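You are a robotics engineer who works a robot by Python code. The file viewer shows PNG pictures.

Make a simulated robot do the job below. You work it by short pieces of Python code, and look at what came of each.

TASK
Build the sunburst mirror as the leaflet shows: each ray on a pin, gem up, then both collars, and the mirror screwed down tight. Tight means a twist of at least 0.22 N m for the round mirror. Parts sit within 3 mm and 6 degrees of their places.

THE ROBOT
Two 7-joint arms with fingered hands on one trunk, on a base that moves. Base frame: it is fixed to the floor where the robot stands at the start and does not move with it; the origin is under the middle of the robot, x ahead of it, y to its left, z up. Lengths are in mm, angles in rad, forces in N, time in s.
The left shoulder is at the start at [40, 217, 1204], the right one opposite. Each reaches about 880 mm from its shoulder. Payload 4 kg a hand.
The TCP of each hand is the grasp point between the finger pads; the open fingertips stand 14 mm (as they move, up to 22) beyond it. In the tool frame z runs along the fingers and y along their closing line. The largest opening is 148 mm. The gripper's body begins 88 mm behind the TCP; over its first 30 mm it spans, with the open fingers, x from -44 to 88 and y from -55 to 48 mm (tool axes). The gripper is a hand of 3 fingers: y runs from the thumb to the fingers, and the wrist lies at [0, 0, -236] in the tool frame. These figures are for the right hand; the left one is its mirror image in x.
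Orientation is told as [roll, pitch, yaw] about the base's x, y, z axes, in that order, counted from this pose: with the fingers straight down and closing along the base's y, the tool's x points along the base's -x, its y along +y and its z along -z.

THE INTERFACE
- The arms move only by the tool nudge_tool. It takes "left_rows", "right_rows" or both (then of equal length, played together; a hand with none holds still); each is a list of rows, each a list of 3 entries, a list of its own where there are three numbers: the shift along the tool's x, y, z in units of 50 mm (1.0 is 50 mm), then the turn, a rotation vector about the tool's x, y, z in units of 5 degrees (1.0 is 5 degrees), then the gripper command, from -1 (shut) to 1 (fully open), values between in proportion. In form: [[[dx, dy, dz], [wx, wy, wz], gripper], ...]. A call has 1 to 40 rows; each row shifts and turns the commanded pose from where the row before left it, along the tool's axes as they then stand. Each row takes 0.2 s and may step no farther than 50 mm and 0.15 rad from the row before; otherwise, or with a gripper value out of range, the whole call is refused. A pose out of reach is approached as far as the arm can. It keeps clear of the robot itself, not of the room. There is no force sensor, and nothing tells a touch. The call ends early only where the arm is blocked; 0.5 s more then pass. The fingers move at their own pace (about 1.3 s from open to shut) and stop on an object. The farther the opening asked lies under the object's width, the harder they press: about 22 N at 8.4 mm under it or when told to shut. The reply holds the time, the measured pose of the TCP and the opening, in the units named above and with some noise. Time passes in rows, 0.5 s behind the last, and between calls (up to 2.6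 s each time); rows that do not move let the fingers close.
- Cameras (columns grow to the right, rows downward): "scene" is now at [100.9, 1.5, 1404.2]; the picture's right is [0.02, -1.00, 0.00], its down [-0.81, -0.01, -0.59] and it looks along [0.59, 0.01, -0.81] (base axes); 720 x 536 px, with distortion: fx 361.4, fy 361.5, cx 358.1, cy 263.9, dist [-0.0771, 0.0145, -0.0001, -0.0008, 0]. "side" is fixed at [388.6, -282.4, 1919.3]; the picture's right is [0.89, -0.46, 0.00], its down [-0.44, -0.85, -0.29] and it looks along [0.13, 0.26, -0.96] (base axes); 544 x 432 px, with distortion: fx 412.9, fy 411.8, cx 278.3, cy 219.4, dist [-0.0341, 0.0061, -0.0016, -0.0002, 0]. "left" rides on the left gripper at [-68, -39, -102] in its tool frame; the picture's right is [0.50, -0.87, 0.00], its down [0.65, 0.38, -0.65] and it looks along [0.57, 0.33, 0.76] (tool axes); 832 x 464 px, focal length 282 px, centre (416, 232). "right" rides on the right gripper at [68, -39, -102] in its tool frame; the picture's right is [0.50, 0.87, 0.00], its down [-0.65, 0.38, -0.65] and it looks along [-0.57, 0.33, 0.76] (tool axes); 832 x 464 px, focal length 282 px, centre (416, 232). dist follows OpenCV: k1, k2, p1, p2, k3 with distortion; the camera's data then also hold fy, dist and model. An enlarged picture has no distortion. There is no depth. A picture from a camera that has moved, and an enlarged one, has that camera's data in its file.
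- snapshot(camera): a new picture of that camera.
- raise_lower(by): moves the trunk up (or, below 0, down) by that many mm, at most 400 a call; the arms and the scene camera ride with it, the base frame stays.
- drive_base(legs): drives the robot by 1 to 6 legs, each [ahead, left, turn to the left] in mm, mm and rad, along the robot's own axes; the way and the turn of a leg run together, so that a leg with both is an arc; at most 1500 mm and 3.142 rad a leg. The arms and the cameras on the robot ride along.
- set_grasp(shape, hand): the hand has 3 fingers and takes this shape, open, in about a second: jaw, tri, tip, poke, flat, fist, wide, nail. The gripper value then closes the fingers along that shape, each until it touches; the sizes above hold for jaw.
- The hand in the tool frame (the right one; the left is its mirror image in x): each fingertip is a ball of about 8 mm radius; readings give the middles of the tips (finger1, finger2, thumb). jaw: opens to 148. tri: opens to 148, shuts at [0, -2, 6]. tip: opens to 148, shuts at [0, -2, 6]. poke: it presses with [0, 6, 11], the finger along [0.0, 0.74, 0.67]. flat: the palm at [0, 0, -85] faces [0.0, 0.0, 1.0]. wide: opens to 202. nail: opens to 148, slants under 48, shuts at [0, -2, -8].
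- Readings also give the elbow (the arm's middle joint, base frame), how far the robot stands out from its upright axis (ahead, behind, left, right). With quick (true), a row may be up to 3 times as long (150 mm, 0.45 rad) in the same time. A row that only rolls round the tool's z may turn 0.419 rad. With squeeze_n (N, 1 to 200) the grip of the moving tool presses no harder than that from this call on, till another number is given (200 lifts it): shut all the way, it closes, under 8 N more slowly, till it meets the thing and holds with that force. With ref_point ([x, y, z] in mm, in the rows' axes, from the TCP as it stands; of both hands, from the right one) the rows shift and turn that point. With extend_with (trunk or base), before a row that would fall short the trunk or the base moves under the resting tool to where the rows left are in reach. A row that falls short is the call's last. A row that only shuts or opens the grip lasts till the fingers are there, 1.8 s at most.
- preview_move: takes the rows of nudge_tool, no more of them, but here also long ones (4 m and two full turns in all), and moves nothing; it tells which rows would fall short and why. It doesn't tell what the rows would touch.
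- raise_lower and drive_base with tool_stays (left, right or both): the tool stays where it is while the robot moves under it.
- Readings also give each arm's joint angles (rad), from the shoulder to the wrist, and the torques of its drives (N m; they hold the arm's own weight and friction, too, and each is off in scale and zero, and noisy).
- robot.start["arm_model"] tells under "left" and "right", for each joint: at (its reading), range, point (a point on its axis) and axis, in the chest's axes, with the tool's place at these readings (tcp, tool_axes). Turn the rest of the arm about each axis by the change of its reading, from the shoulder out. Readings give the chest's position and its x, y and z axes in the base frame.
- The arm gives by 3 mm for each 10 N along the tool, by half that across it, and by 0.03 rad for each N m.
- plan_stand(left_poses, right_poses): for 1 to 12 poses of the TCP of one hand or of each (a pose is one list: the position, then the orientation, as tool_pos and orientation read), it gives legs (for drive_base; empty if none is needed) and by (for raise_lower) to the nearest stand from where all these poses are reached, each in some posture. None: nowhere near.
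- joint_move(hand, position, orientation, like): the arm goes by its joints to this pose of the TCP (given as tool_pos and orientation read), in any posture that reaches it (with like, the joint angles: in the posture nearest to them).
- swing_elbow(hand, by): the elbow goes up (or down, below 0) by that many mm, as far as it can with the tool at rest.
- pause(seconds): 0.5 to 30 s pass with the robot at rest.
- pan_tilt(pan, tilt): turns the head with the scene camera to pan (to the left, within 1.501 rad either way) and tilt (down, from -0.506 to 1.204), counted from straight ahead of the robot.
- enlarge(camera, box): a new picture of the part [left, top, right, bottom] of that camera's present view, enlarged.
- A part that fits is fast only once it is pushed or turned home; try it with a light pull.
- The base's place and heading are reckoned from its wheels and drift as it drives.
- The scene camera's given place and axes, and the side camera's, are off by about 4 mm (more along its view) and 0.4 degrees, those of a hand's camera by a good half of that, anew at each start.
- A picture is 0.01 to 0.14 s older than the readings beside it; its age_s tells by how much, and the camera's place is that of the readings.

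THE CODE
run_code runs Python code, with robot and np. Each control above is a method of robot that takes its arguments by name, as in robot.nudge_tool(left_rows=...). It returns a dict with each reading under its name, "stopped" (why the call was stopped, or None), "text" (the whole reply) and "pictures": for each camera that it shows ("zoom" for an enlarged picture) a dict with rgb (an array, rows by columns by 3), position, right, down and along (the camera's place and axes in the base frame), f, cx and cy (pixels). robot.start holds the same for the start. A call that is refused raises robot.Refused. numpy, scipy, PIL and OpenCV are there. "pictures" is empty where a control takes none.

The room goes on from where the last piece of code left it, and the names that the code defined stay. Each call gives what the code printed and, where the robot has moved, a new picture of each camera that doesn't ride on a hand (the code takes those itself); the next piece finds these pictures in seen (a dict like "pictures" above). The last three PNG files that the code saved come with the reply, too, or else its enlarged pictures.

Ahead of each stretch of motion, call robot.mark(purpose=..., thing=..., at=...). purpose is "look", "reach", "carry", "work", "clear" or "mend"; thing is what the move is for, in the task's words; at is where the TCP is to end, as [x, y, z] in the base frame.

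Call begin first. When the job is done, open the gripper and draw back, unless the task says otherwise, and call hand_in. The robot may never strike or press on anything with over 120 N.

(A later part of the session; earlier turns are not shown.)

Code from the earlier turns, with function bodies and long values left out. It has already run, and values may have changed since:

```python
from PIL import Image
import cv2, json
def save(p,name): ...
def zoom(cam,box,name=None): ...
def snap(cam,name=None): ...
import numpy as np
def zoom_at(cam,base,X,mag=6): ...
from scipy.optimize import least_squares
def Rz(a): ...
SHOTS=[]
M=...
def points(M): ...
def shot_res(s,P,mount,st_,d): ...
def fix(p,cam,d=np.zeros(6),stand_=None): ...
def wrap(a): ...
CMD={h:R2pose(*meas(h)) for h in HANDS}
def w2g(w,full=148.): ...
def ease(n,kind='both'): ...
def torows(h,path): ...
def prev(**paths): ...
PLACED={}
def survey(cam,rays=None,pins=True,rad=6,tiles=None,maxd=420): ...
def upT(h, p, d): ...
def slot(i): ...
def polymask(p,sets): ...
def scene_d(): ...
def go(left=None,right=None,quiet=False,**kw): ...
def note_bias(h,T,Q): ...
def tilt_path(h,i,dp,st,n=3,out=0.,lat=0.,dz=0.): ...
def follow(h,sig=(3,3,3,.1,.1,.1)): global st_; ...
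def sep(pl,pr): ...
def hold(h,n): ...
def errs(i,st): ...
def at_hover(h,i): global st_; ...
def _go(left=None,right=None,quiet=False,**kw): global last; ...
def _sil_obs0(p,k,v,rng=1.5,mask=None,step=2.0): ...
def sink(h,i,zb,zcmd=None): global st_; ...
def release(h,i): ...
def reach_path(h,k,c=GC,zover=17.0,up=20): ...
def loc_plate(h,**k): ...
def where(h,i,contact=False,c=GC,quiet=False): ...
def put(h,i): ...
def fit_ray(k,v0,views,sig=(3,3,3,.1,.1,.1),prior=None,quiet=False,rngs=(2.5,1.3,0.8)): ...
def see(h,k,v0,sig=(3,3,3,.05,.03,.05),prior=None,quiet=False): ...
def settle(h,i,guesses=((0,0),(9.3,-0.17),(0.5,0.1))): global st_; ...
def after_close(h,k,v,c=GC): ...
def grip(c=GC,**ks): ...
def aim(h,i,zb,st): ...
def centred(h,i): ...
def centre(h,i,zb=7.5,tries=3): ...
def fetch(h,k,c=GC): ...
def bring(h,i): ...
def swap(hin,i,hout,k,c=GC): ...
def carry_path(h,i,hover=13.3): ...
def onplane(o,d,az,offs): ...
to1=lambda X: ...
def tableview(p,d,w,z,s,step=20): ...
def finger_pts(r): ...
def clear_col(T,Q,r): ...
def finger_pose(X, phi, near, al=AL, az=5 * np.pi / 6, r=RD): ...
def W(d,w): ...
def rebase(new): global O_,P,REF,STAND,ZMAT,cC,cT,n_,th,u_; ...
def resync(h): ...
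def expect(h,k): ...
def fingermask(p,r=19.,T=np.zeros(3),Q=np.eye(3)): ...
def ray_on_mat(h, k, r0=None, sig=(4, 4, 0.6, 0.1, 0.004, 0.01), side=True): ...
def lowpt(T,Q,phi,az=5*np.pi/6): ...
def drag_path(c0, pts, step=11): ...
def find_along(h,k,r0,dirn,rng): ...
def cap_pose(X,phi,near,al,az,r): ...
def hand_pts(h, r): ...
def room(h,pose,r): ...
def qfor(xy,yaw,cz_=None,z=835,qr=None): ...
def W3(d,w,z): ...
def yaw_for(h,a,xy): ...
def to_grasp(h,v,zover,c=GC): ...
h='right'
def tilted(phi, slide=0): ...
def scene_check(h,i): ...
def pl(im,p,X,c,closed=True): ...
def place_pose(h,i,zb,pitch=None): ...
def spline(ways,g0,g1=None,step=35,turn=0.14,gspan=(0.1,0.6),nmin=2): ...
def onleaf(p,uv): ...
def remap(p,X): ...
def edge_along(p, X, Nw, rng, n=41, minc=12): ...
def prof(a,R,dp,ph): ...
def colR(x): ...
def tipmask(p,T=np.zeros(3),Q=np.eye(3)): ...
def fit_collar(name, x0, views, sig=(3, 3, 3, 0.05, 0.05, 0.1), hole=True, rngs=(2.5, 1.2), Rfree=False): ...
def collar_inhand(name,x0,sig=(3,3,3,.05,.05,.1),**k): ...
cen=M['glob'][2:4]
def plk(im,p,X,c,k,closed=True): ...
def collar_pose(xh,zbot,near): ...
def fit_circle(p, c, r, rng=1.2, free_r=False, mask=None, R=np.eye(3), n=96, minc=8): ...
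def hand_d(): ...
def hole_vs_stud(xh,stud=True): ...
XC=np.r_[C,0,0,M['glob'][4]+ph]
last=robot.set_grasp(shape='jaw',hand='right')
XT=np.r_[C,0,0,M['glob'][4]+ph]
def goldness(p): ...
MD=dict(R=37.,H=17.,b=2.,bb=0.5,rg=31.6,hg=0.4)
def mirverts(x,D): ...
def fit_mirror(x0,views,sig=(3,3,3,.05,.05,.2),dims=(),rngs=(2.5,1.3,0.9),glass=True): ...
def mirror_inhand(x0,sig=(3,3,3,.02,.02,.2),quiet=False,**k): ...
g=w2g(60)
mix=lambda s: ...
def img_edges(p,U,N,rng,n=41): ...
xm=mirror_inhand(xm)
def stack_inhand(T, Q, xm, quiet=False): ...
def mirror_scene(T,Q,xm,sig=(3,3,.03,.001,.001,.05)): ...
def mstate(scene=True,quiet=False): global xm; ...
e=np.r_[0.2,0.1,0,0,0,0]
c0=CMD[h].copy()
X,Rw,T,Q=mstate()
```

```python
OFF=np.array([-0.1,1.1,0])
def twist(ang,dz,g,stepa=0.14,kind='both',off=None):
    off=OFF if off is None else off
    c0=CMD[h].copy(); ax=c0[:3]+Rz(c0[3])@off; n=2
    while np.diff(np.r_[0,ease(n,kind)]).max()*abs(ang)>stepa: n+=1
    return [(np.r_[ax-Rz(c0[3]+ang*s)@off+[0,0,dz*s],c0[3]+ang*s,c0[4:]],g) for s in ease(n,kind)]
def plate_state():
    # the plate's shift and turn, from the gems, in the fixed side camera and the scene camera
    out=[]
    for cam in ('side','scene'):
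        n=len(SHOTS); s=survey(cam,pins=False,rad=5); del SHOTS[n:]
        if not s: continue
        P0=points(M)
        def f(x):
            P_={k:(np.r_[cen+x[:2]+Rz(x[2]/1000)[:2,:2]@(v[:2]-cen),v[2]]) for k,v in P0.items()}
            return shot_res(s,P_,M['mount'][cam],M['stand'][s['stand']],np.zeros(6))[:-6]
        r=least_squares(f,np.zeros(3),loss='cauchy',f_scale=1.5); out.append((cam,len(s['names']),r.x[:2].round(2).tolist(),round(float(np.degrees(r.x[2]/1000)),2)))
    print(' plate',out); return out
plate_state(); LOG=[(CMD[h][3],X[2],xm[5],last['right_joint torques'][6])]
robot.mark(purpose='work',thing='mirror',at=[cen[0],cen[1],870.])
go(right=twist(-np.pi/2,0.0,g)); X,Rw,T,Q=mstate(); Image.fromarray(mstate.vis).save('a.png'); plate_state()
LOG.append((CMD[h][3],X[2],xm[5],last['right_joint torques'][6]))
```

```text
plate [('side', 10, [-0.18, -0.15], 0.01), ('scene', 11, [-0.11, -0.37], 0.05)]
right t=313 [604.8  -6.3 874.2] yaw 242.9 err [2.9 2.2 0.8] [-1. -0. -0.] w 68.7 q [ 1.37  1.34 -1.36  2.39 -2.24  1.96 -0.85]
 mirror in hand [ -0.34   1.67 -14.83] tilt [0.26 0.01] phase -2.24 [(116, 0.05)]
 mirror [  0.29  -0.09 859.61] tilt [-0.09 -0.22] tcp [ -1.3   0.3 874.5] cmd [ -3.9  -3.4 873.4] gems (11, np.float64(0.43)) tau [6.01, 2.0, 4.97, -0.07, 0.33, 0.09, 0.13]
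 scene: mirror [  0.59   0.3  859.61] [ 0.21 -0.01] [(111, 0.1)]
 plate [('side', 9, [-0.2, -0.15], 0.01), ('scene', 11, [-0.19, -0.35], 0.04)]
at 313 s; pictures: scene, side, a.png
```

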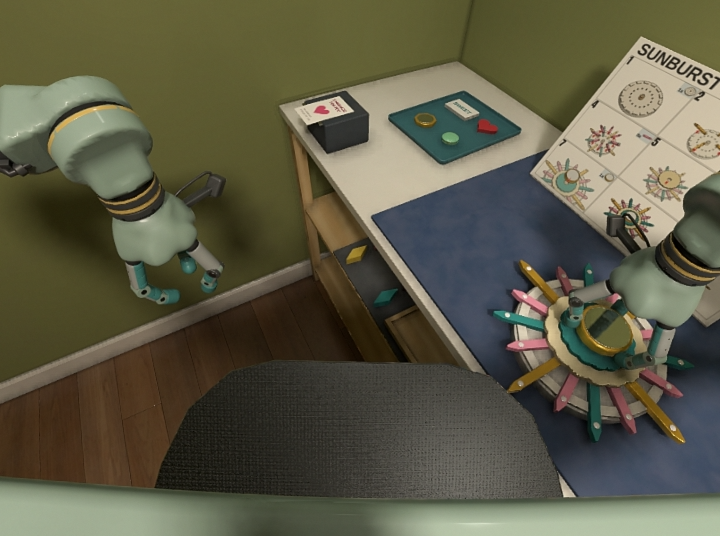

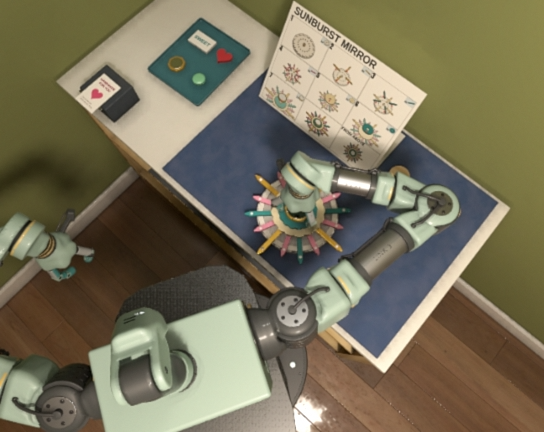

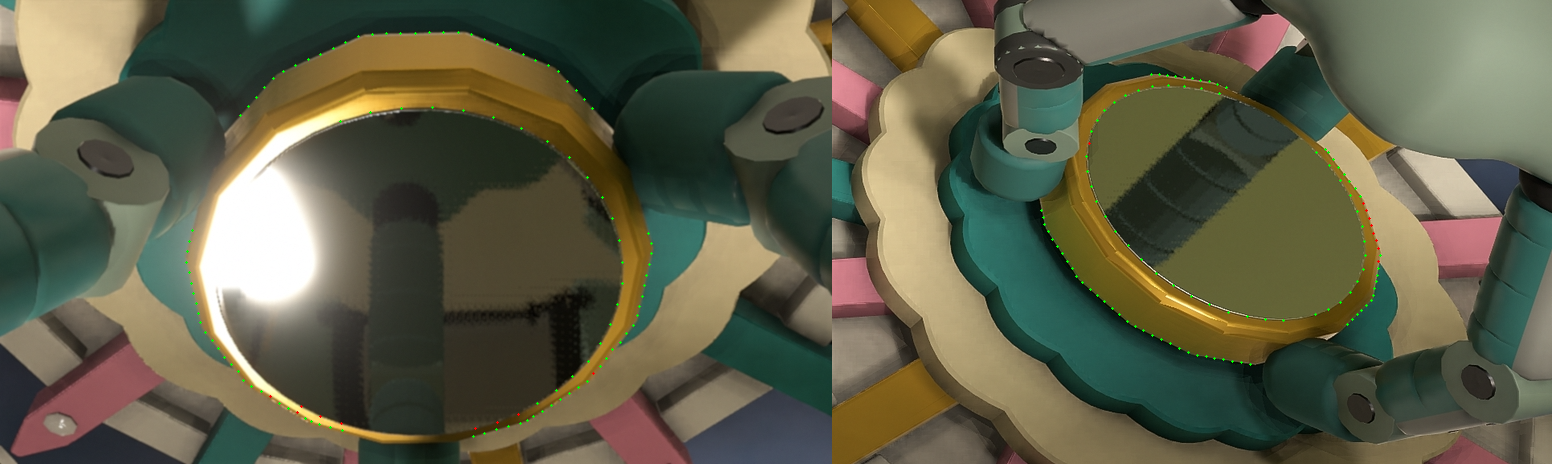

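```python
def mz(T,Q,z0,ph0,n=2,quiet=False):
    out=[]
    for i in range(n):
        x0=np.r_[cen+[0.22,0.04],z0,0,0,ph0]
        p=fix(zoom_at('scene',fix(snap('scene'),'scene'),np.array([x0[:3]]),6),'scene',scene_d()); m1=tipmask(p,T,Q)
        x=fit_mirror(x0,[(p,m1)],(.02,.02,3,.001,.001,.1)); q=fit_mirror.q; mz.vis=fit_mirror.vis[0]
        m2=polymask(p,[mirverts(x,MD)]); xt_=fit_collar('teal',XT,[(p,lambda U:m1(U)&m2(U),'o')],sig=(3,3,.02,.0005,.0005,.1),rngs=(3,2,1.2))
        xc_=fit_collar('cream',XC,[(p,lambda U:m1(U)&m2(U),'o')],sig=(3,3,.02,.0005,.0005,.1),rngs=(3,2,1.2))
        out.append(np.r_[x[2],np.degrees(x[5]),xt_[:2]-cen,np.degrees(wrap((xt_[5]-M['glob'][4])*16)/16),np.degrees(wrap((xc_[5]-M['glob'][4])*16)/16)])
    o=np.mean(out,0)
    if not quiet: print(' mirror z %.2f phase %.2f | teal %s turn %.2f | cream turn %.2f'%(o[0],o[1],o[2:4].round(2),o[4],o[5]),q,np.round([a[0] for a in out],2))
    return o
def mphase(Q): Rw=Q@colR(xm); return np.arctan2(Rw[1,0],Rw[0,0])
o=mz(T,Q,X[2],mphase(Q)); Image.fromarray(mz.vis).save('a.png'); print(last['right_fingertips'])
```

```text
mirror z 860.02 phase -118.80 | teal [-0.62  0.44] turn 0.40 | cream turn 0.22 [(111, 0.11)] [860.03 860.02]
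[[37.2, 22.0, 4.5], [-35.8, 21.4, 4.5], [0.3, -41.9, 5.8]]
at 313 s; pictures: a.png
```

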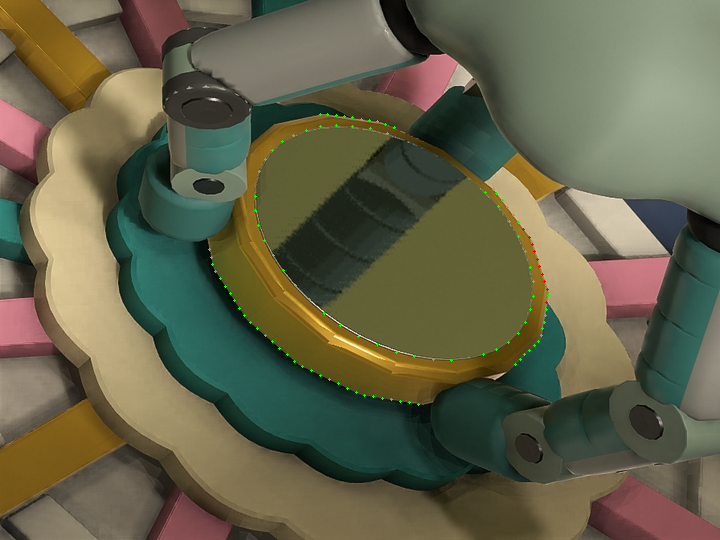

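```python
OFF=np.array([-0.2,1.3,0])
go(right=twist(-3.7,0.0,g)); X,Rw,T,Q=mstate(scene=False); plate_state()
o=mz(T,Q,X[2],mphase(Q)); Image.fromarray(np.hstack([mstate.vis,mz.vis[40:504]])).save('a.png'); print(last['right_fingertips'],[l for l in last['text'].split('\n') if 'allow' in l])
```

```text
right t=319 [607.1  -6.3 873.8] yaw 30.9 err [3.1 3.6 0.4] [-2.  1.  1.] w 68.5 q [ 0.98  1.3  -0.9   2.39 -2.37  2.16  2.72]
 mirror in hand [ -0.15   1.36 -14.99] tilt [-0.31  0.44] phase -2.47 [(132, 0.04)]
 mirror [  0.36  -0.21 859.22] tilt [0.16 0.09] tcp [  1.2  -1.4 874.2] cmd [ -1.8  -4.8 873.4] gems (8, np.float64(0.79)) tau [6.55, 8.21, 5.41, -0.23, 0.16, 0.4, 0.21]
 plate [('side', 11, [-0.2, -0.17], 0.01), ('scene', 13, [-0.1, -0.32], 0.06)]
 mirror z 859.30 phase 28.84 | teal [-0.71  0.58] turn 0.50 | cream turn 0.24 [(80, 0.09)] [859.29 859.3 ]
[[37.2, 22.0, 4.5], [-35.6, 20.7, 6.7], [0.3, -41.9, 5.8]] ["right joints allow a turn about the tool's z of: [0.698, -5.934]"]
at 319 s; pictures: scene, side, a.png
```

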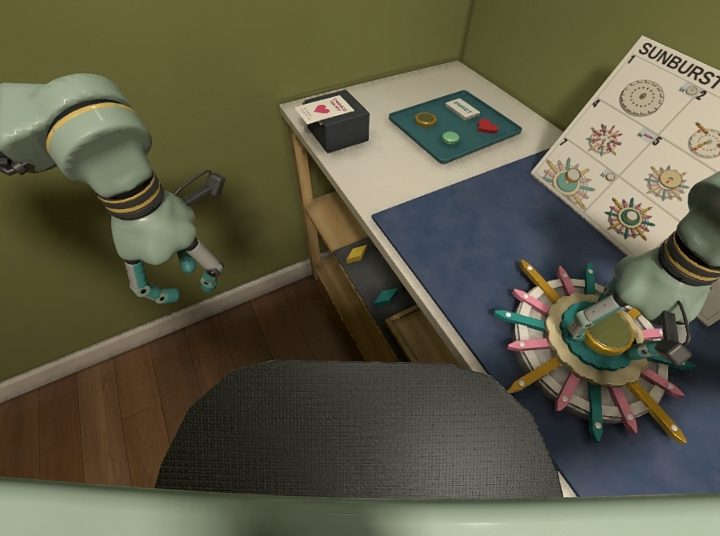

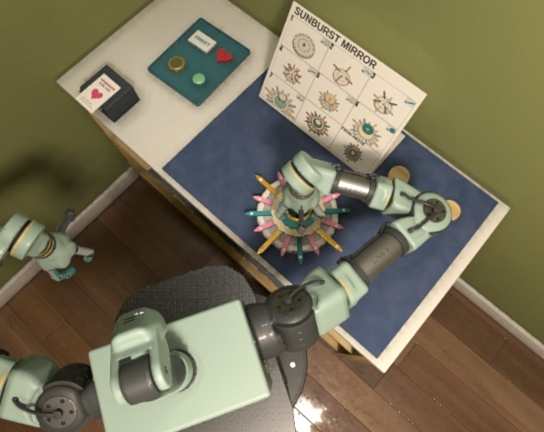

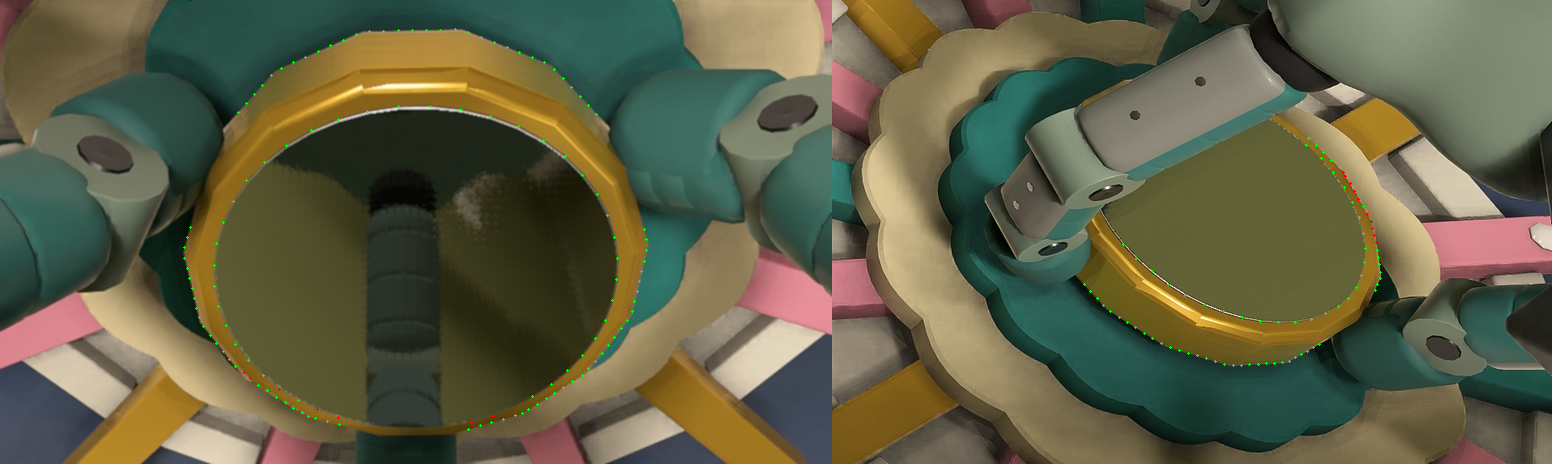

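```python
ZM=[859.30]; G84=w2g(84); GM=w2g(60); STROKE=np.radians(315)
def roll(c0,ang,g,stepa=0.41):
    n=2
    while np.diff(np.r_[0,ease(n)]).max()*abs(ang)>stepa: n+=1
    return [(c0+[0,0,0,ang*s,0,0],g) for s in ease(n)]
c0=CMD[h].copy(); c1=c0.copy(); c1[:3]=[cen[0]-2.65,cen[1]-3.5,876.6]
p=[(c0,G84),(c1,G84)]+roll(c1,STROKE,G84); print(len(p),torows(h,p)[3:5])
txt=prev(right=p); print(txt); save(snap(h),'r.png')
```

```text
18 [[[0.0, 0.0, 0.0], [0.0, 0.0, -2.9999999999999987], 0.1351351351351351], [[0.0, 0.0, 0.0], [0.0, 0.0, -4.500000000000002], 0.1351351351351351]]
every row is in reach
right fingertips at the last pose, as now bent (base frame): [[575.0, 23.0, 871.0], [646.0, 6.0, 870.0], [596.0, -47.0, 870.0]]
at 319 s; pictures: scene, side, r.png
```

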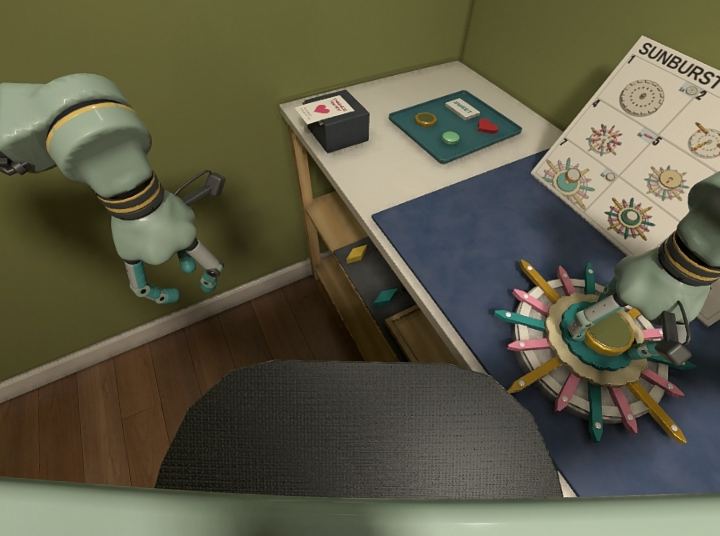

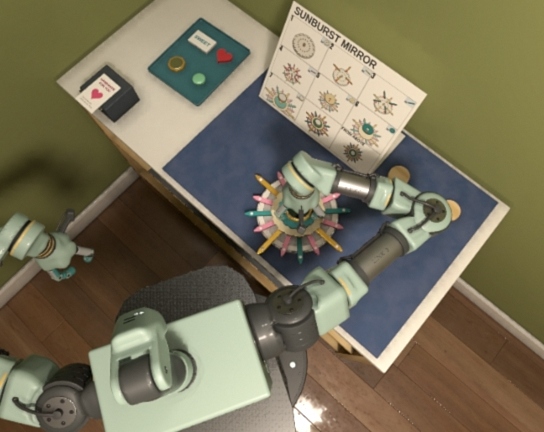

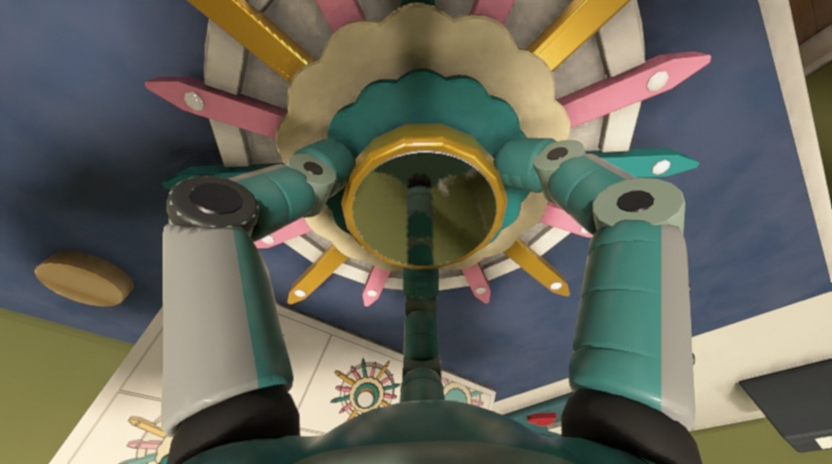

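```python
G88=w2g(88); p=[(c0,G88),(c1,G88)]+roll(c1,STROKE,G88)
robot.mark(purpose='reach',thing='mirror',at=[cen[0],cen[1],876.]); go(right=p)
xm=np.r_[0,0,-17,0,0,xm[5]]; X,Rw,T,Q=mstate(scene=False); o=mz(T,Q,X[2],mphase(Q)); Image.fromarray(np.hstack([mstate.vis,mz.vis[40:504]])).save('a.png')
```

```text
right t=324 [606.6  -4.9 876. ] yaw 346.1 err [ 3.4  3.7 -0.6] [ 1. -0. -3.] w 86.9 q [ 1.52  1.35 -1.51  2.4  -2.21  1.92 -2.63]
 mirror in hand [ -0.18   1.35 -17.16] tilt [-0.27  0.36] phase -2.31 [(162, 0.04)]
 mirror [  0.23  -0.18 859.15] tilt [ 0.37 -0.13] tcp [  0.1  -1.6 876.3] cmd [ -2.6  -3.5 876.6] gems (8, np.float64(0.69)) tau [8.91, 1.93, 6.3, -0.82, 0.02, 0.12, 0.06]
 mirror z 859.34 phase -16.49 | teal [-0.71  0.83] turn 0.49 | cream turn 0.28 [(136, 0.07)] [859.34 859.34]
at 324 s; pictures: scene, side, a.png
```

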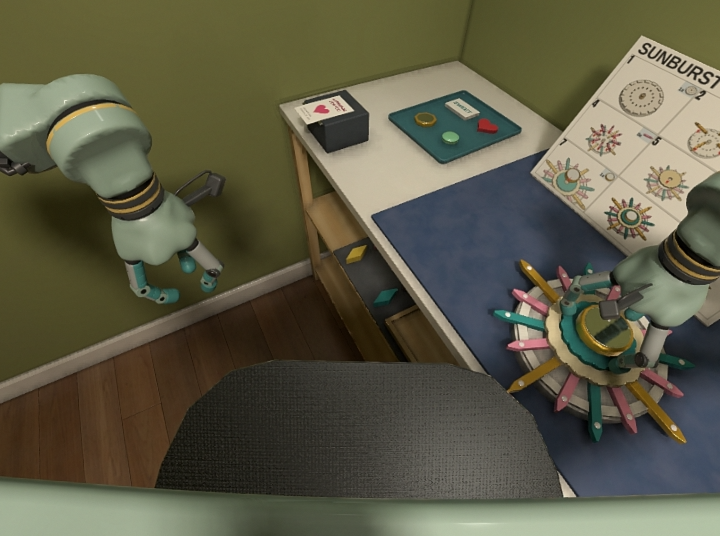

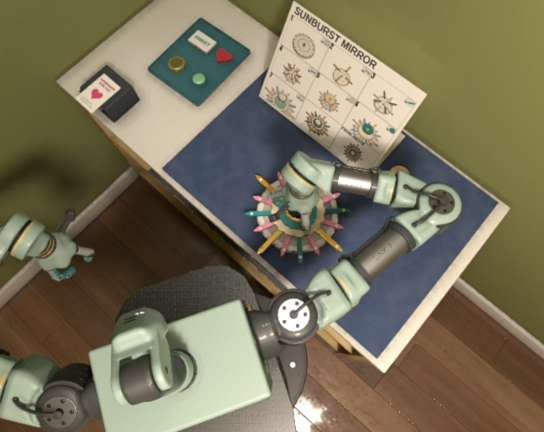

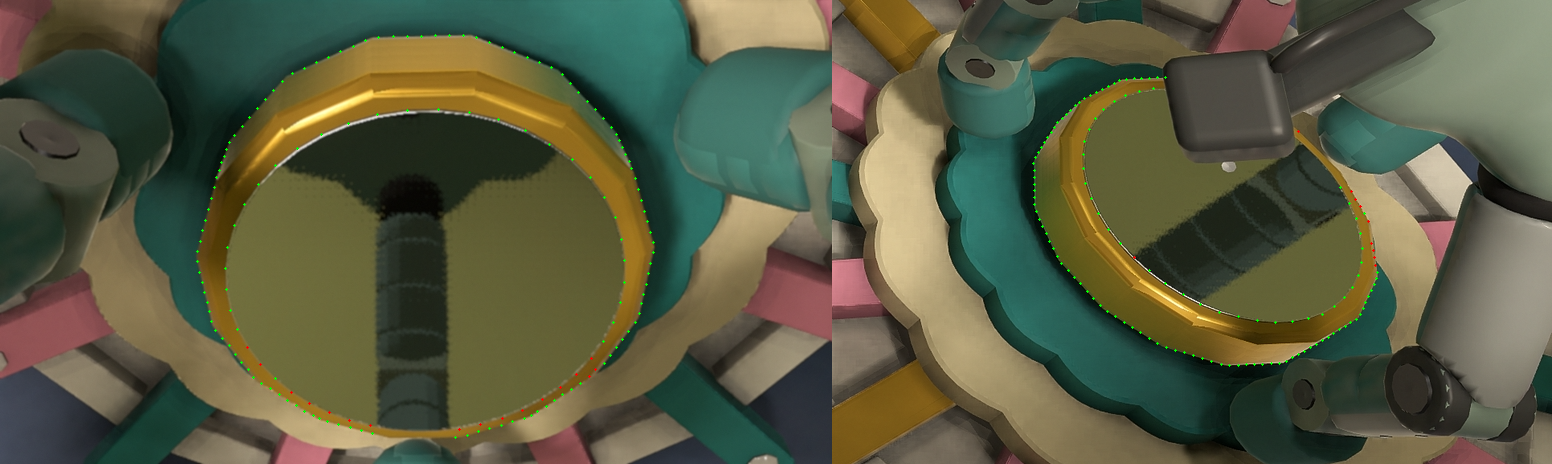

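```python
TAU=[]
def stroke(ang=STROKE,sq=8):
    c=CMD[h].copy(); robot.mark(purpose='work',thing='mirror',at=[cen[0],cen[1],float(c[2])])
    go(right=[(c,GM)]+roll(c,-ang,GM),squeeze_n=sq); return check()
def check():
    global X,Rw,T,Q,o
    X,Rw,T,Q=mstate(scene=False); plate_state(); o=mz(T,Q,X[2],mphase(Q),n=1); ZM.append(o[0]); TAU.append(last['right_joint torques'][6])
    Image.fromarray(np.hstack([mstate.vis,mz.vis[40:504]])).save('a.png'); print(last['right_fingertips']); return o
o=stroke()
```

```text
right t=328 [606.1  -4.8 874.6] yaw 30.9 err [ 2.9  3.8 -2. ] [-1.  4. -3.] w 69.1 q [ 1.    1.3  -0.92  2.4  -2.36  2.17  2.73]
 mirror in hand [ -0.47   0.6  -17.24] tilt [-0.36  0.47] phase -2.28 [(128, 0.04)]
 mirror [  0.28  -0.1  858.21] tilt [0.02 0.14] tcp [  0.9  -0.5 875.4] cmd [ -2.6  -3.5 876.6] gems (8, np.float64(0.61)) tau [8.82, 8.14, 7.08, -0.25, -0.15, 0.02, 0.19]
 plate [('side', 11, [-0.17, -0.19], 0.0), ('scene', 13, [-0.14, -0.4], 0.06)]
 mirror z 858.18 phase 29.10 | teal [-0.68  0.5 ] turn 0.52 | cream turn 0.18 [(79, 0.12)] [858.18]
[[36.8, 20.7, 6.0], [-37.0, 21.3, 6.1], [0.4, -42.1, 5.6]]
at 328 s; pictures: scene, side, a.png
```

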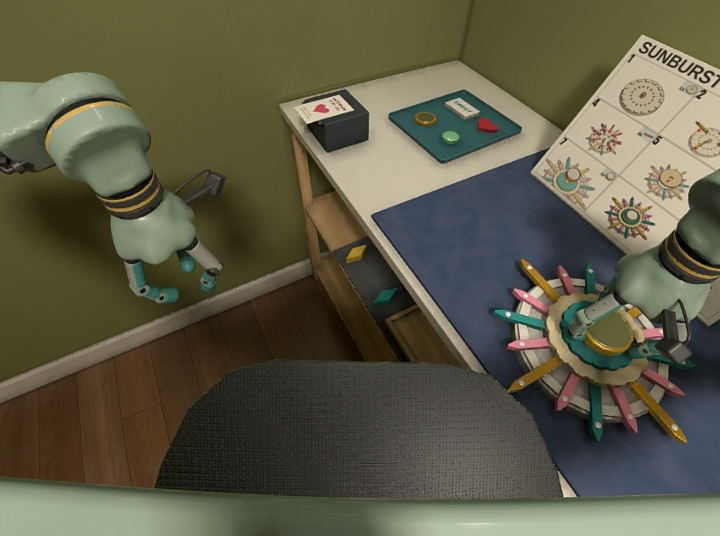

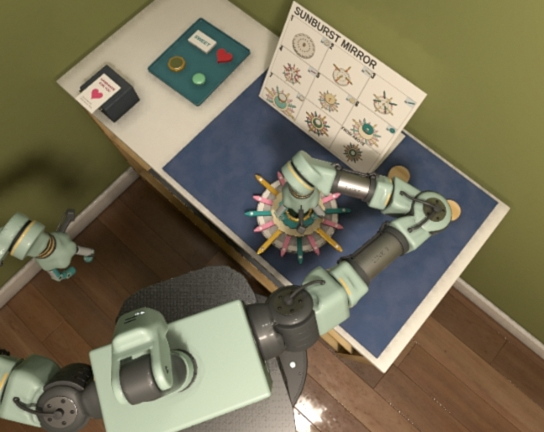

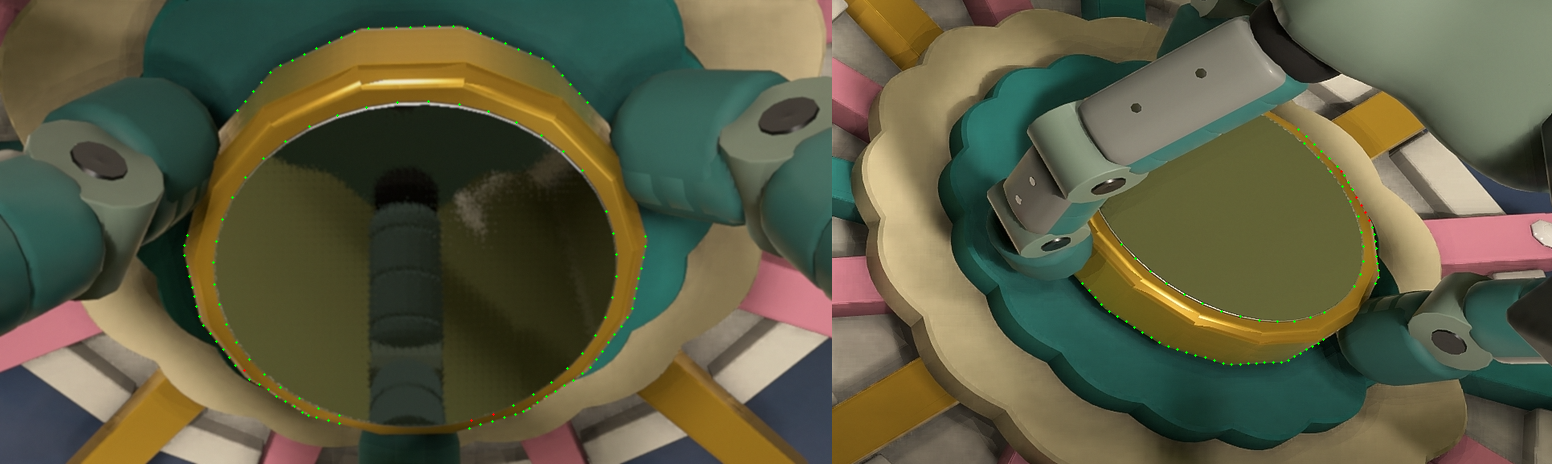

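```python
def windback(ang=STROKE):
    c0=CMD[h].copy(); c1=c0.copy(); c1[2]=ZM[-1]+17.0
    robot.mark(purpose='reach',thing='mirror',at=[cen[0],cen[1],float(c1[2])])
    go(right=[(c0,G88),(c1,G88)]+roll(c1,ang,G88),quiet=True); TAUB.append(last['right_joint torques'][6])
TAUB=[0.06]
for i in range(3):
    windback(); o=stroke()
    assert abs(ZM[-2]-ZM[-1]-1.09)<0.3 and abs(xm[2]+17)<1.6 and TAU[-1]<0.33, 'check'
print(ZM,TAU,TAUB)
```

```text
right t=338 [605.9  -6.7 873.4] yaw 30.9 err [ 2.7  1.9 -1.8] [-2.  3. -2.] w 68.7 q [ 0.99  1.3  -0.91  2.4  -2.37  2.16  2.74]
 mirror in hand [  0.43   0.62 -16.87] tilt [-0.46  0.41] phase -2.91 [(129, 0.04)]
 mirror [  0.34  -0.11 857.07] tilt [0.   0.16] tcp [  0.3  -1.  873.9] cmd [ -2.6  -3.5 875.2] gems (8, np.float64(0.67)) tau [9.43, 7.02, 7.37, -0.02, 0.41, 0.35, 0.12]
 plate [('side', 10, [-0.17, -0.19], -0.0), ('scene', 12, [-0.09, -0.33], 0.05)]
 mirror z 857.10 phase 28.98 | teal [-0.7   0.57] turn 0.48 | cream turn 0.23 [(81, 0.11)] [857.1]
[[36.0, 20.9, 5.2], [-36.7, 19.8, 6.1], [-0.3, -42.6, 5.4]]
right t=347 [605.9  -6.  871.9] yaw 31.1 err [ 2.7  2.6 -2.2] [ 2. -3.  1.] w 68.9 q [ 1.02  1.3  -0.94  2.39 -2.35  2.14  2.74]
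 mirror in hand [ -0.01   0.99 -16.65] tilt [-0.17  0.08] phase -2.64 [(131, 0.04)]
 mirror [  0.31  -0.02 855.86] tilt [-0.04 -0.02] tcp [  0.8  -0.9 872.5] cmd [ -2.6  -3.5 874.1] gems (8, np.float64(0.39)) tau [8.92, 7.64, 7.27, -0.65, -0.22, 0.02, 0.2]
 plate [('side', 11, [-0.17, -0.19], 0.0), ('scene', 12, [-0.12, -0.43], 0.04)]
 mirror z 856.05 phase 29.08 | teal [-0.66  0.56] turn 0.48 | cream turn 0.22 [(80, 0.13)] [856.05]
[[37.4, 20.9, 5.9], [-35.6, 20.1, 6.2], [0.4, -42.2, 4.8]]
right t=357 [606.5  -6.3 871. ] yaw 31.6 err [ 3.3  2.3 -2.1] [10. -4.  1.] w 67.3 q [ 1.    1.3  -0.93  2.39 -2.36  2.15  2.73]
 mirror in hand [  1.81   1.45 -17.14] tilt [-0.07  0.17] phase 4.03 [(130, 0.05)]
Traceback (most recent call last):
  File "code164", line 3, in mstate
    xm=mirror_inhand(xm,quiet=quiet); dH=hand_d(); T,Q=upT(h,snap(h),dH); X=T+Q@xm[:3]; Rw=Q@colR(xm); im=fit_mirror.vis[0]
                                         ~~~~~~^^
  File "code145", line 11, in hand_d
    s=survey(h,pins=False,rad=4); d=localize(s); SHOTS.pop(); hand_d.q=(len(s['names']),np.median(s['res']).round(2)); return d
                                    ~~~~~~~~^^^
  File "code31", line 4, in localize
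    r=least_squares(lambda d:shot_res(s,P,M['mount'][s['cam']],M['stand'][s['stand']],d),np.zeros(6),loss='cauchy',f_scale=2.0)
  File "code31", line 4, in <lambda>
    r=least_squares(lambda d:shot_res(s,P,M['mount'][s['cam']],M['stand'][s['stand']],d),np.zeros(6),loss='cauchy',f_scale=2.0)
                                                     ~^^^^^^^
TypeError: 'NoneType' object is not subscriptable
at 357 s; pictures: scene, side, a.png
```

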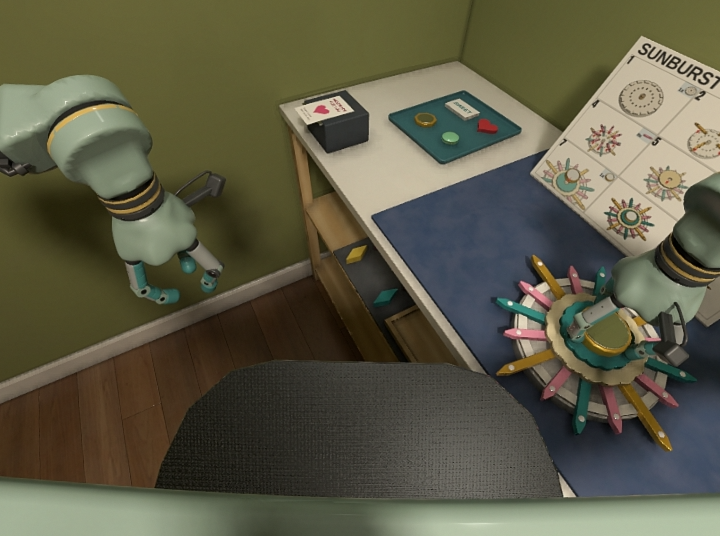

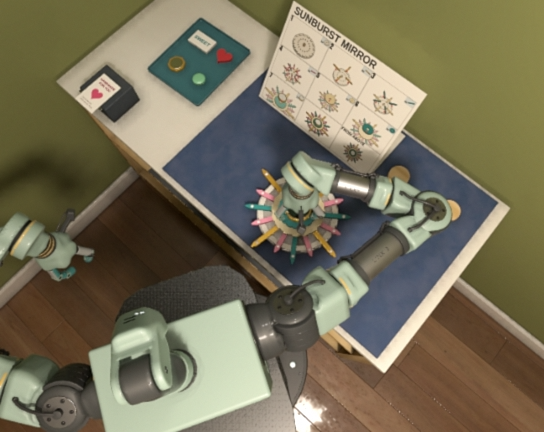

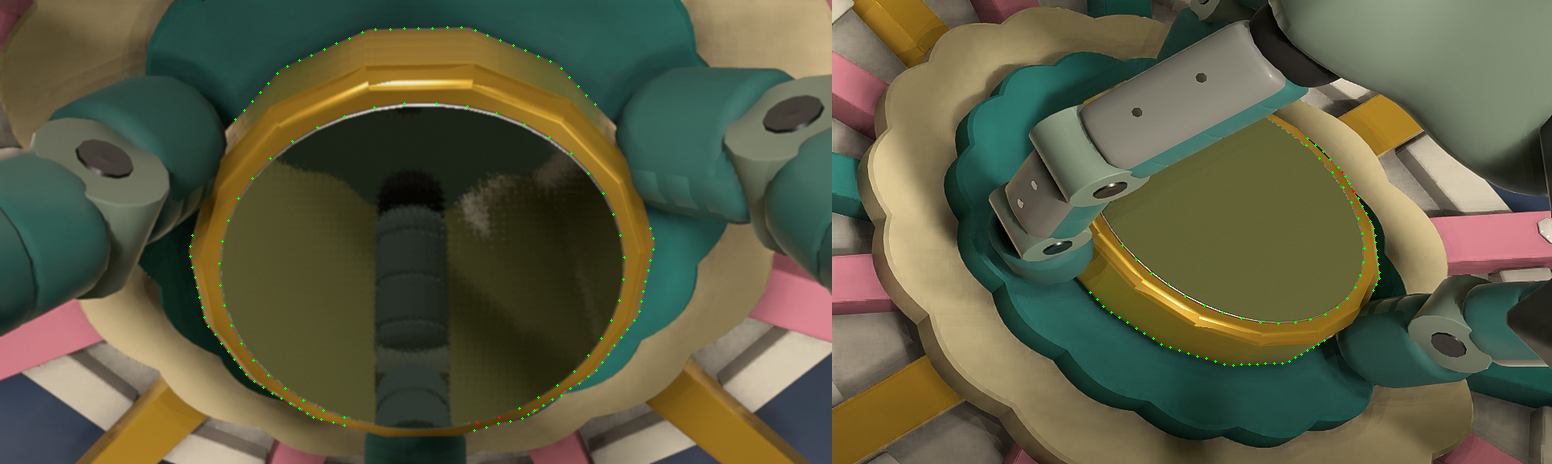

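```python
print(last['text']); print(ZM,TAU,TAUB,len(SHOTS))
ps=fix(snap('side'),'side'); pzs=fix(zoom_at('side',ps,np.array([np.r_[cen,840]]),4),'side')
pzc=fix(zoom_at('scene',fix(snap('scene'),'scene'),np.array([np.r_[cen,840]]),3),'scene')
def top(p,z=838,R=175,s=2.4):
    g_=(np.arange(int(2*R*s))/s-R); X=np.r_[cen,z]+g_[None,:,None]*np.array([1.,0,0])-g_[:,None,None]*np.array([0,1.,0]); im=remap(p,X)
    for i in range(16):
        a=slot(i)[1]; cv2.line(im,(int(R*s+80*s*np.cos(a)),int(R*s-80*s*np.sin(a))),(int(R*s+170*s*np.cos(a)),int(R*s-170*s*np.sin(a))),(255,255,0) if i%4==1 else (255,255,255),1,cv2.LINE_AA)
    return im
Image.fromarray(np.hstack([top(pzc),top(pzs)])).save('a.png'); save(snap(h),'r.png')
```

```text
clock: 356.8
left_tool_pos: [38.2, 136.2, 896.8]
left_orientation: [0.0, 0.001, 1.236]
left_width: 35.9
left_shape: jaw
left_fingertips: [[-22.6, 13.1, 5.9], [22.9, 12.7, 6.4], [-0.2, -25.7, 6.4]]
left_joint angles: [1.948, 0.944, -1.981, 2.29, -1.955, 1.618, -0.941]
left_joint torques: [10.47, -2.48, 8.52, -0.96, -0.12, 0.09, -0.03]
left_elbow: [-226.3, 71.1, 1191.4]
right_tool_pos: [606.5, -6.3, 871.0]
right_orientation: [0.003, -0.001, 0.551]
right_width: 67.3
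right_shape: jaw
right_fingertips: [[36.0, 20.5, 6.4], [-36.7, 23.6, 5.8], [-0.4, -40.6, 6.3]]
right_joint angles: [0.997, 1.3, -0.93, 2.393, -2.361, 2.149, 2.726]
right_joint torques: [8.57, 7.37, 7.02, -0.69, -0.27, 0.24, 0.59]
right_elbow: [798.3, -209.0, 1064.5]
right joints allow a turn about the tool's z of: [0.698, -5.934]
trunk travel left (down, up): [-285.0, 221.0]
robot x, y, heading: [217.2, -272.4, 1.414]
stands out: [459.0, 276.0, 568.0, 635.0]
chest position: [220.5, -265.2, 1114.8]
chest axes: [[0.1567, 0.9876, -0.0034], [-0.9876, 0.1567, 0.0004], [0.001, 0.0033, 1.0]]
head pan, tilt: [0.017, 0.935]
[859.3, np.float64(858.1757033962301), np.float64(857.1047586781388), np.float64(856.0508717971453)] [0.19, 0.12, 0.2] [0.06, 0.05, 0.08, 0.08] 20
at 357 s; pictures: a.png, r.png
```

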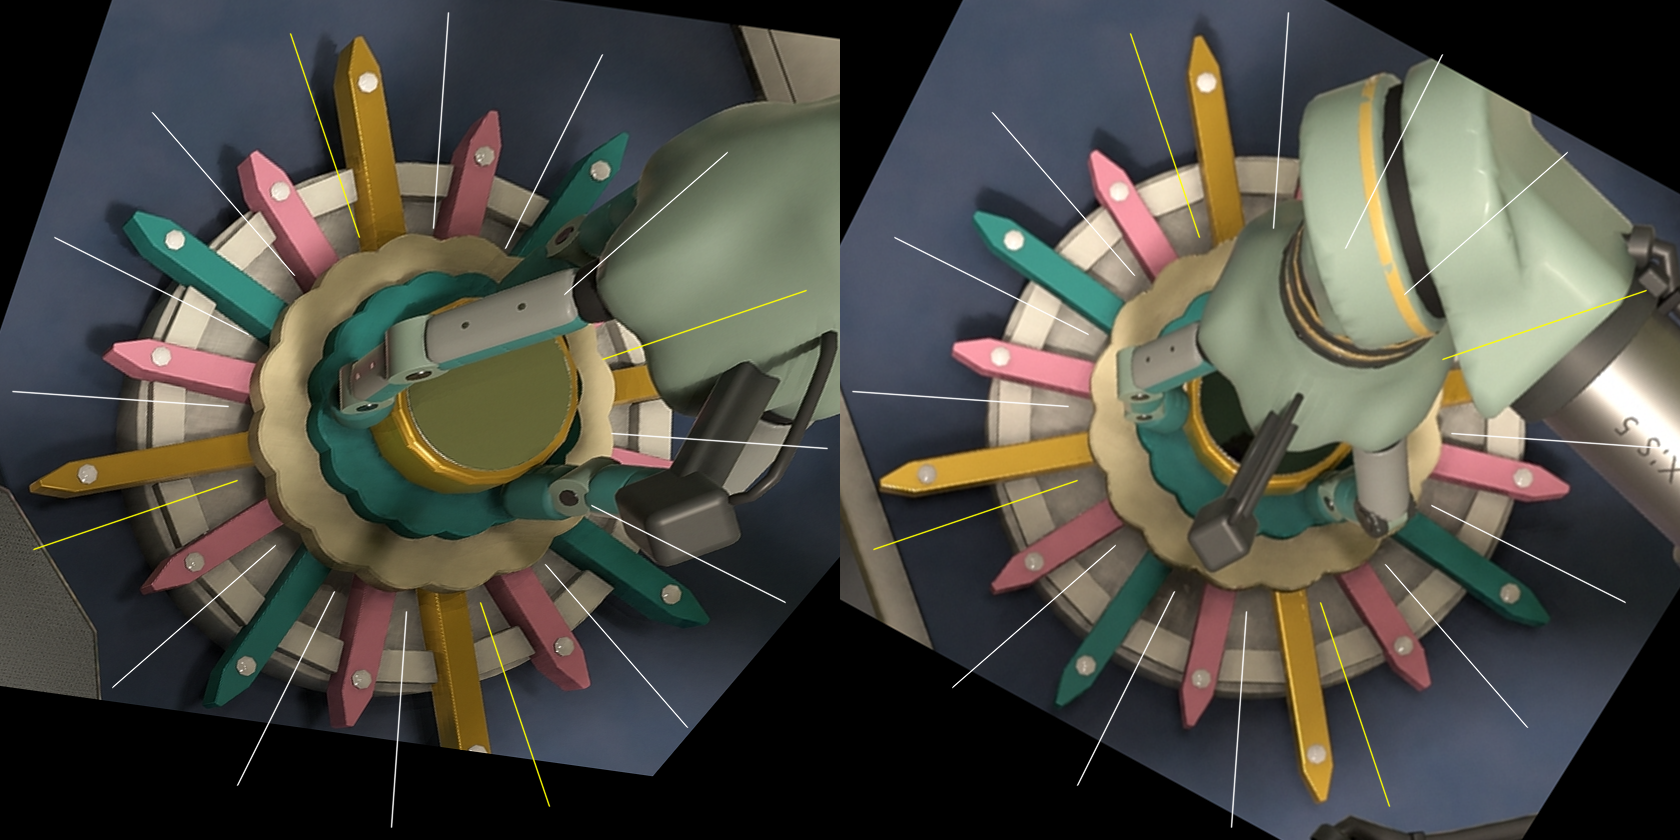

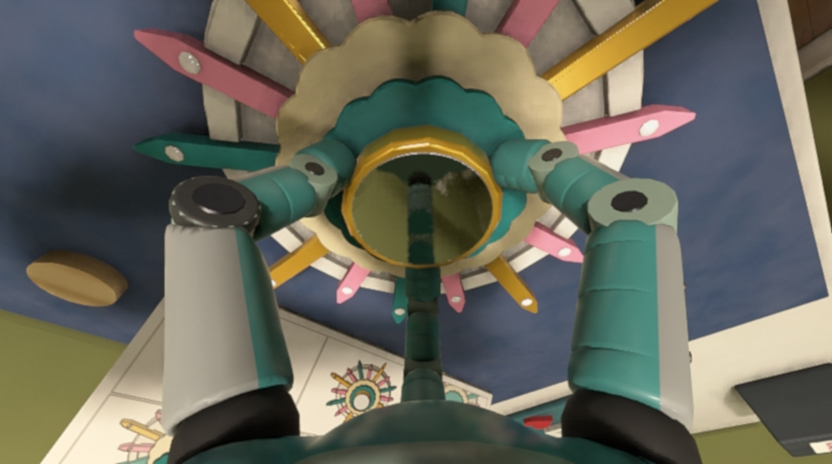

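```python
import copy
M0=copy.deepcopy(M); cen0=M0['glob'][2:4].copy(); XT0=XT.copy(); XC0=XC.copy()
def set_plate(dx,dy,da):
    global cen,XT,XC
    R2=Rz(da)[:2,:2]; mv=lambda p: cen0+[dx,dy]+R2@(np.array(p[:2])-cen0)
    M['glob']=M0['glob'].copy(); M['glob'][2:4]=cen0+[dx,dy]; M['glob'][4]+=da; cen=M['glob'][2:4].copy()
    for k in PLACED.values(): M['ray'][k]=np.r_[mv(M0['ray'][k]),M0['ray'][k][2]+da]
    XT=np.r_[mv(XT0),XT0[2:5],XT0[5]+da]; XC=np.r_[mv(XC0),XC0[2:5],XC0[5]+da]
PL=np.array([0.5,1.0,np.radians(-9.7)])
for it in range(3):
    set_plate(*PL); o_=plate_state(); a=[x for x in o_ if x[0]=='side'][0]; PL=PL+np.r_[np.array(a[2])-[-0.18,-0.18],np.radians(a[3])]
set_plate(*PL); print(PL[:2],np.degrees(PL[2])); plate_state()
X,Rw,T,Q=mstate(scene=False); o=mz(T,Q,855.2,mphase(Q),n=3); Image.fromarray(np.hstack([mstate.vis,mz.vis[40:504]])).save('a.png')
for D in (10,100,190,280): print(D,round(856.05-1.25*(315-6.6-D)/360,2))
save(zoom_at('scene',fix(snap('scene'),'scene'),np.array([np.r_[cen+[-20,-25],856]]),6),'b.png')
save(zoom(h,[350,105,500,189]),'c.png')
```

```text
plate [('side', 9, [-0.01, -0.13], 0.69), ('scene', 12, [0.1, -0.3], 0.62)]
 plate [('side', 10, [-0.15, -0.18], -0.01), ('scene', 12, [-0.06, -0.35], -0.06)]
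 plate [('side', 10, [-0.18, -0.18], 0.0), ('scene', 13, [-0.08, -0.35], -0.05)]
[0.7  1.05] -9.02
 plate [('side', 10, [-0.17, -0.18], 0.0), ('scene', 12, [-0.1, -0.34], -0.05)]
 mirror in hand [  1.79   1.43 -17.12] tilt [-0.18  0.16] phase 3.95 [(131, 0.04)]
 mirror [  0.33  -0.09 855.01] tilt [-0.03  0.04] tcp [ -0.5  -2.3 872.1] cmd [ -3.4  -4.6 873.1] gems (8, np.float64(0.7)) tau [8.57, 7.37, 7.02, -0.69, -0.27, 0.24, 0.59]
 mirror z 855.11 phase 36.34 | teal [-0.65  0.72] turn 0.04 | cream turn 0.06 [(73, 0.13)] [855.12 855.12 855.09]
10 855.01
100 855.33
190 855.64
280 855.95
at 357 s; pictures: a.png, b.png, c.png
```

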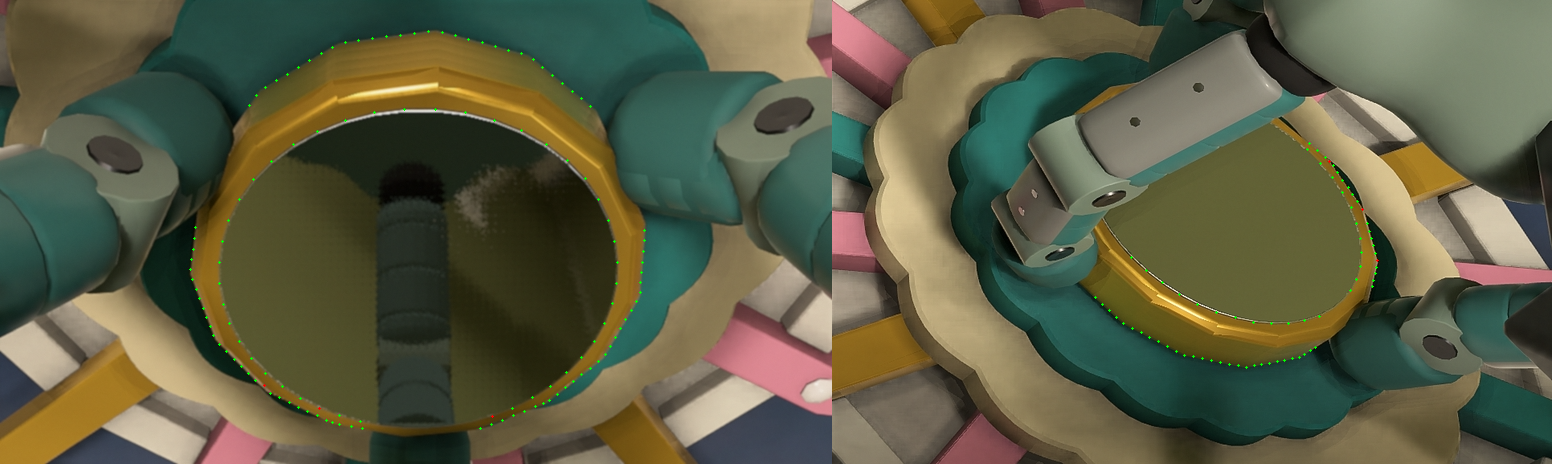

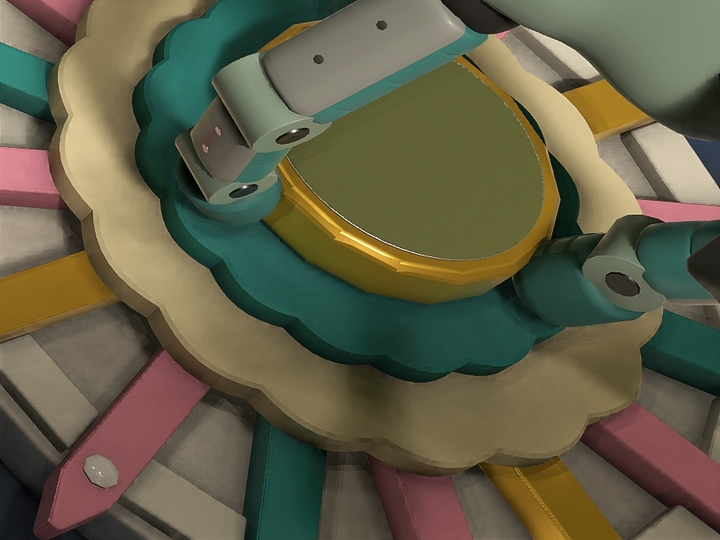

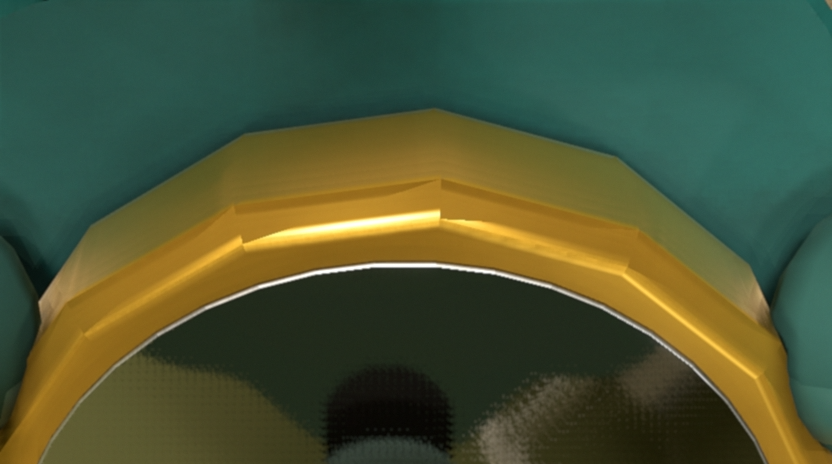

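```python
ts=[0.59]; ys=[0.551]
for i in range(2):
    last=robot.pause(seconds=0.5); ts.append(last['right_joint torques'][6]); ys.append(last['right_orientation'][2])
free=[0.13,0.21,0.19,0.12,0.20]
print(ts,ys,'net twist %.2f N m'%(np.mean(ts)-np.mean(free)),'from the give %.2f N m'%((np.mean(ys)-wrap(CMD[h][3]))/0.03))
X,Rw,T,Q=mstate(scene=False); o=mz(T,Q,855.1,mphase(Q),n=2); plate_state(); Image.fromarray(mz.vis).save('a.png')
```

```text
[0.59, 0.55, 0.51] [0.551, 0.551, 0.551] net twist 0.38 N m from the give 0.33 N m
 mirror in hand [  1.73   1.38 -17.17] tilt [-0.14  0.15] phase 4.04 [(130, 0.05)]
 mirror [  0.34   0.03 855.01] tilt [0.03 0.  ] tcp [ -0.4  -2.1 872.2] cmd [ -3.4  -4.6 873.1] gems (7, np.float64(0.31)) tau [9.1, 7.8, 6.96, -0.86, -0.2, 0.17, 0.51]
 mirror z 855.12 phase 36.97 | teal [-0.65  0.73] turn 0.04 | cream turn 0.03 [(73, 0.12)] [855.12 855.12]
 plate [('side', 10, [-0.12, -0.15], -0.16), ('scene', 13, [-0.08, -0.3], -0.07)]
at 358 s; pictures: scene, side, a.png
```

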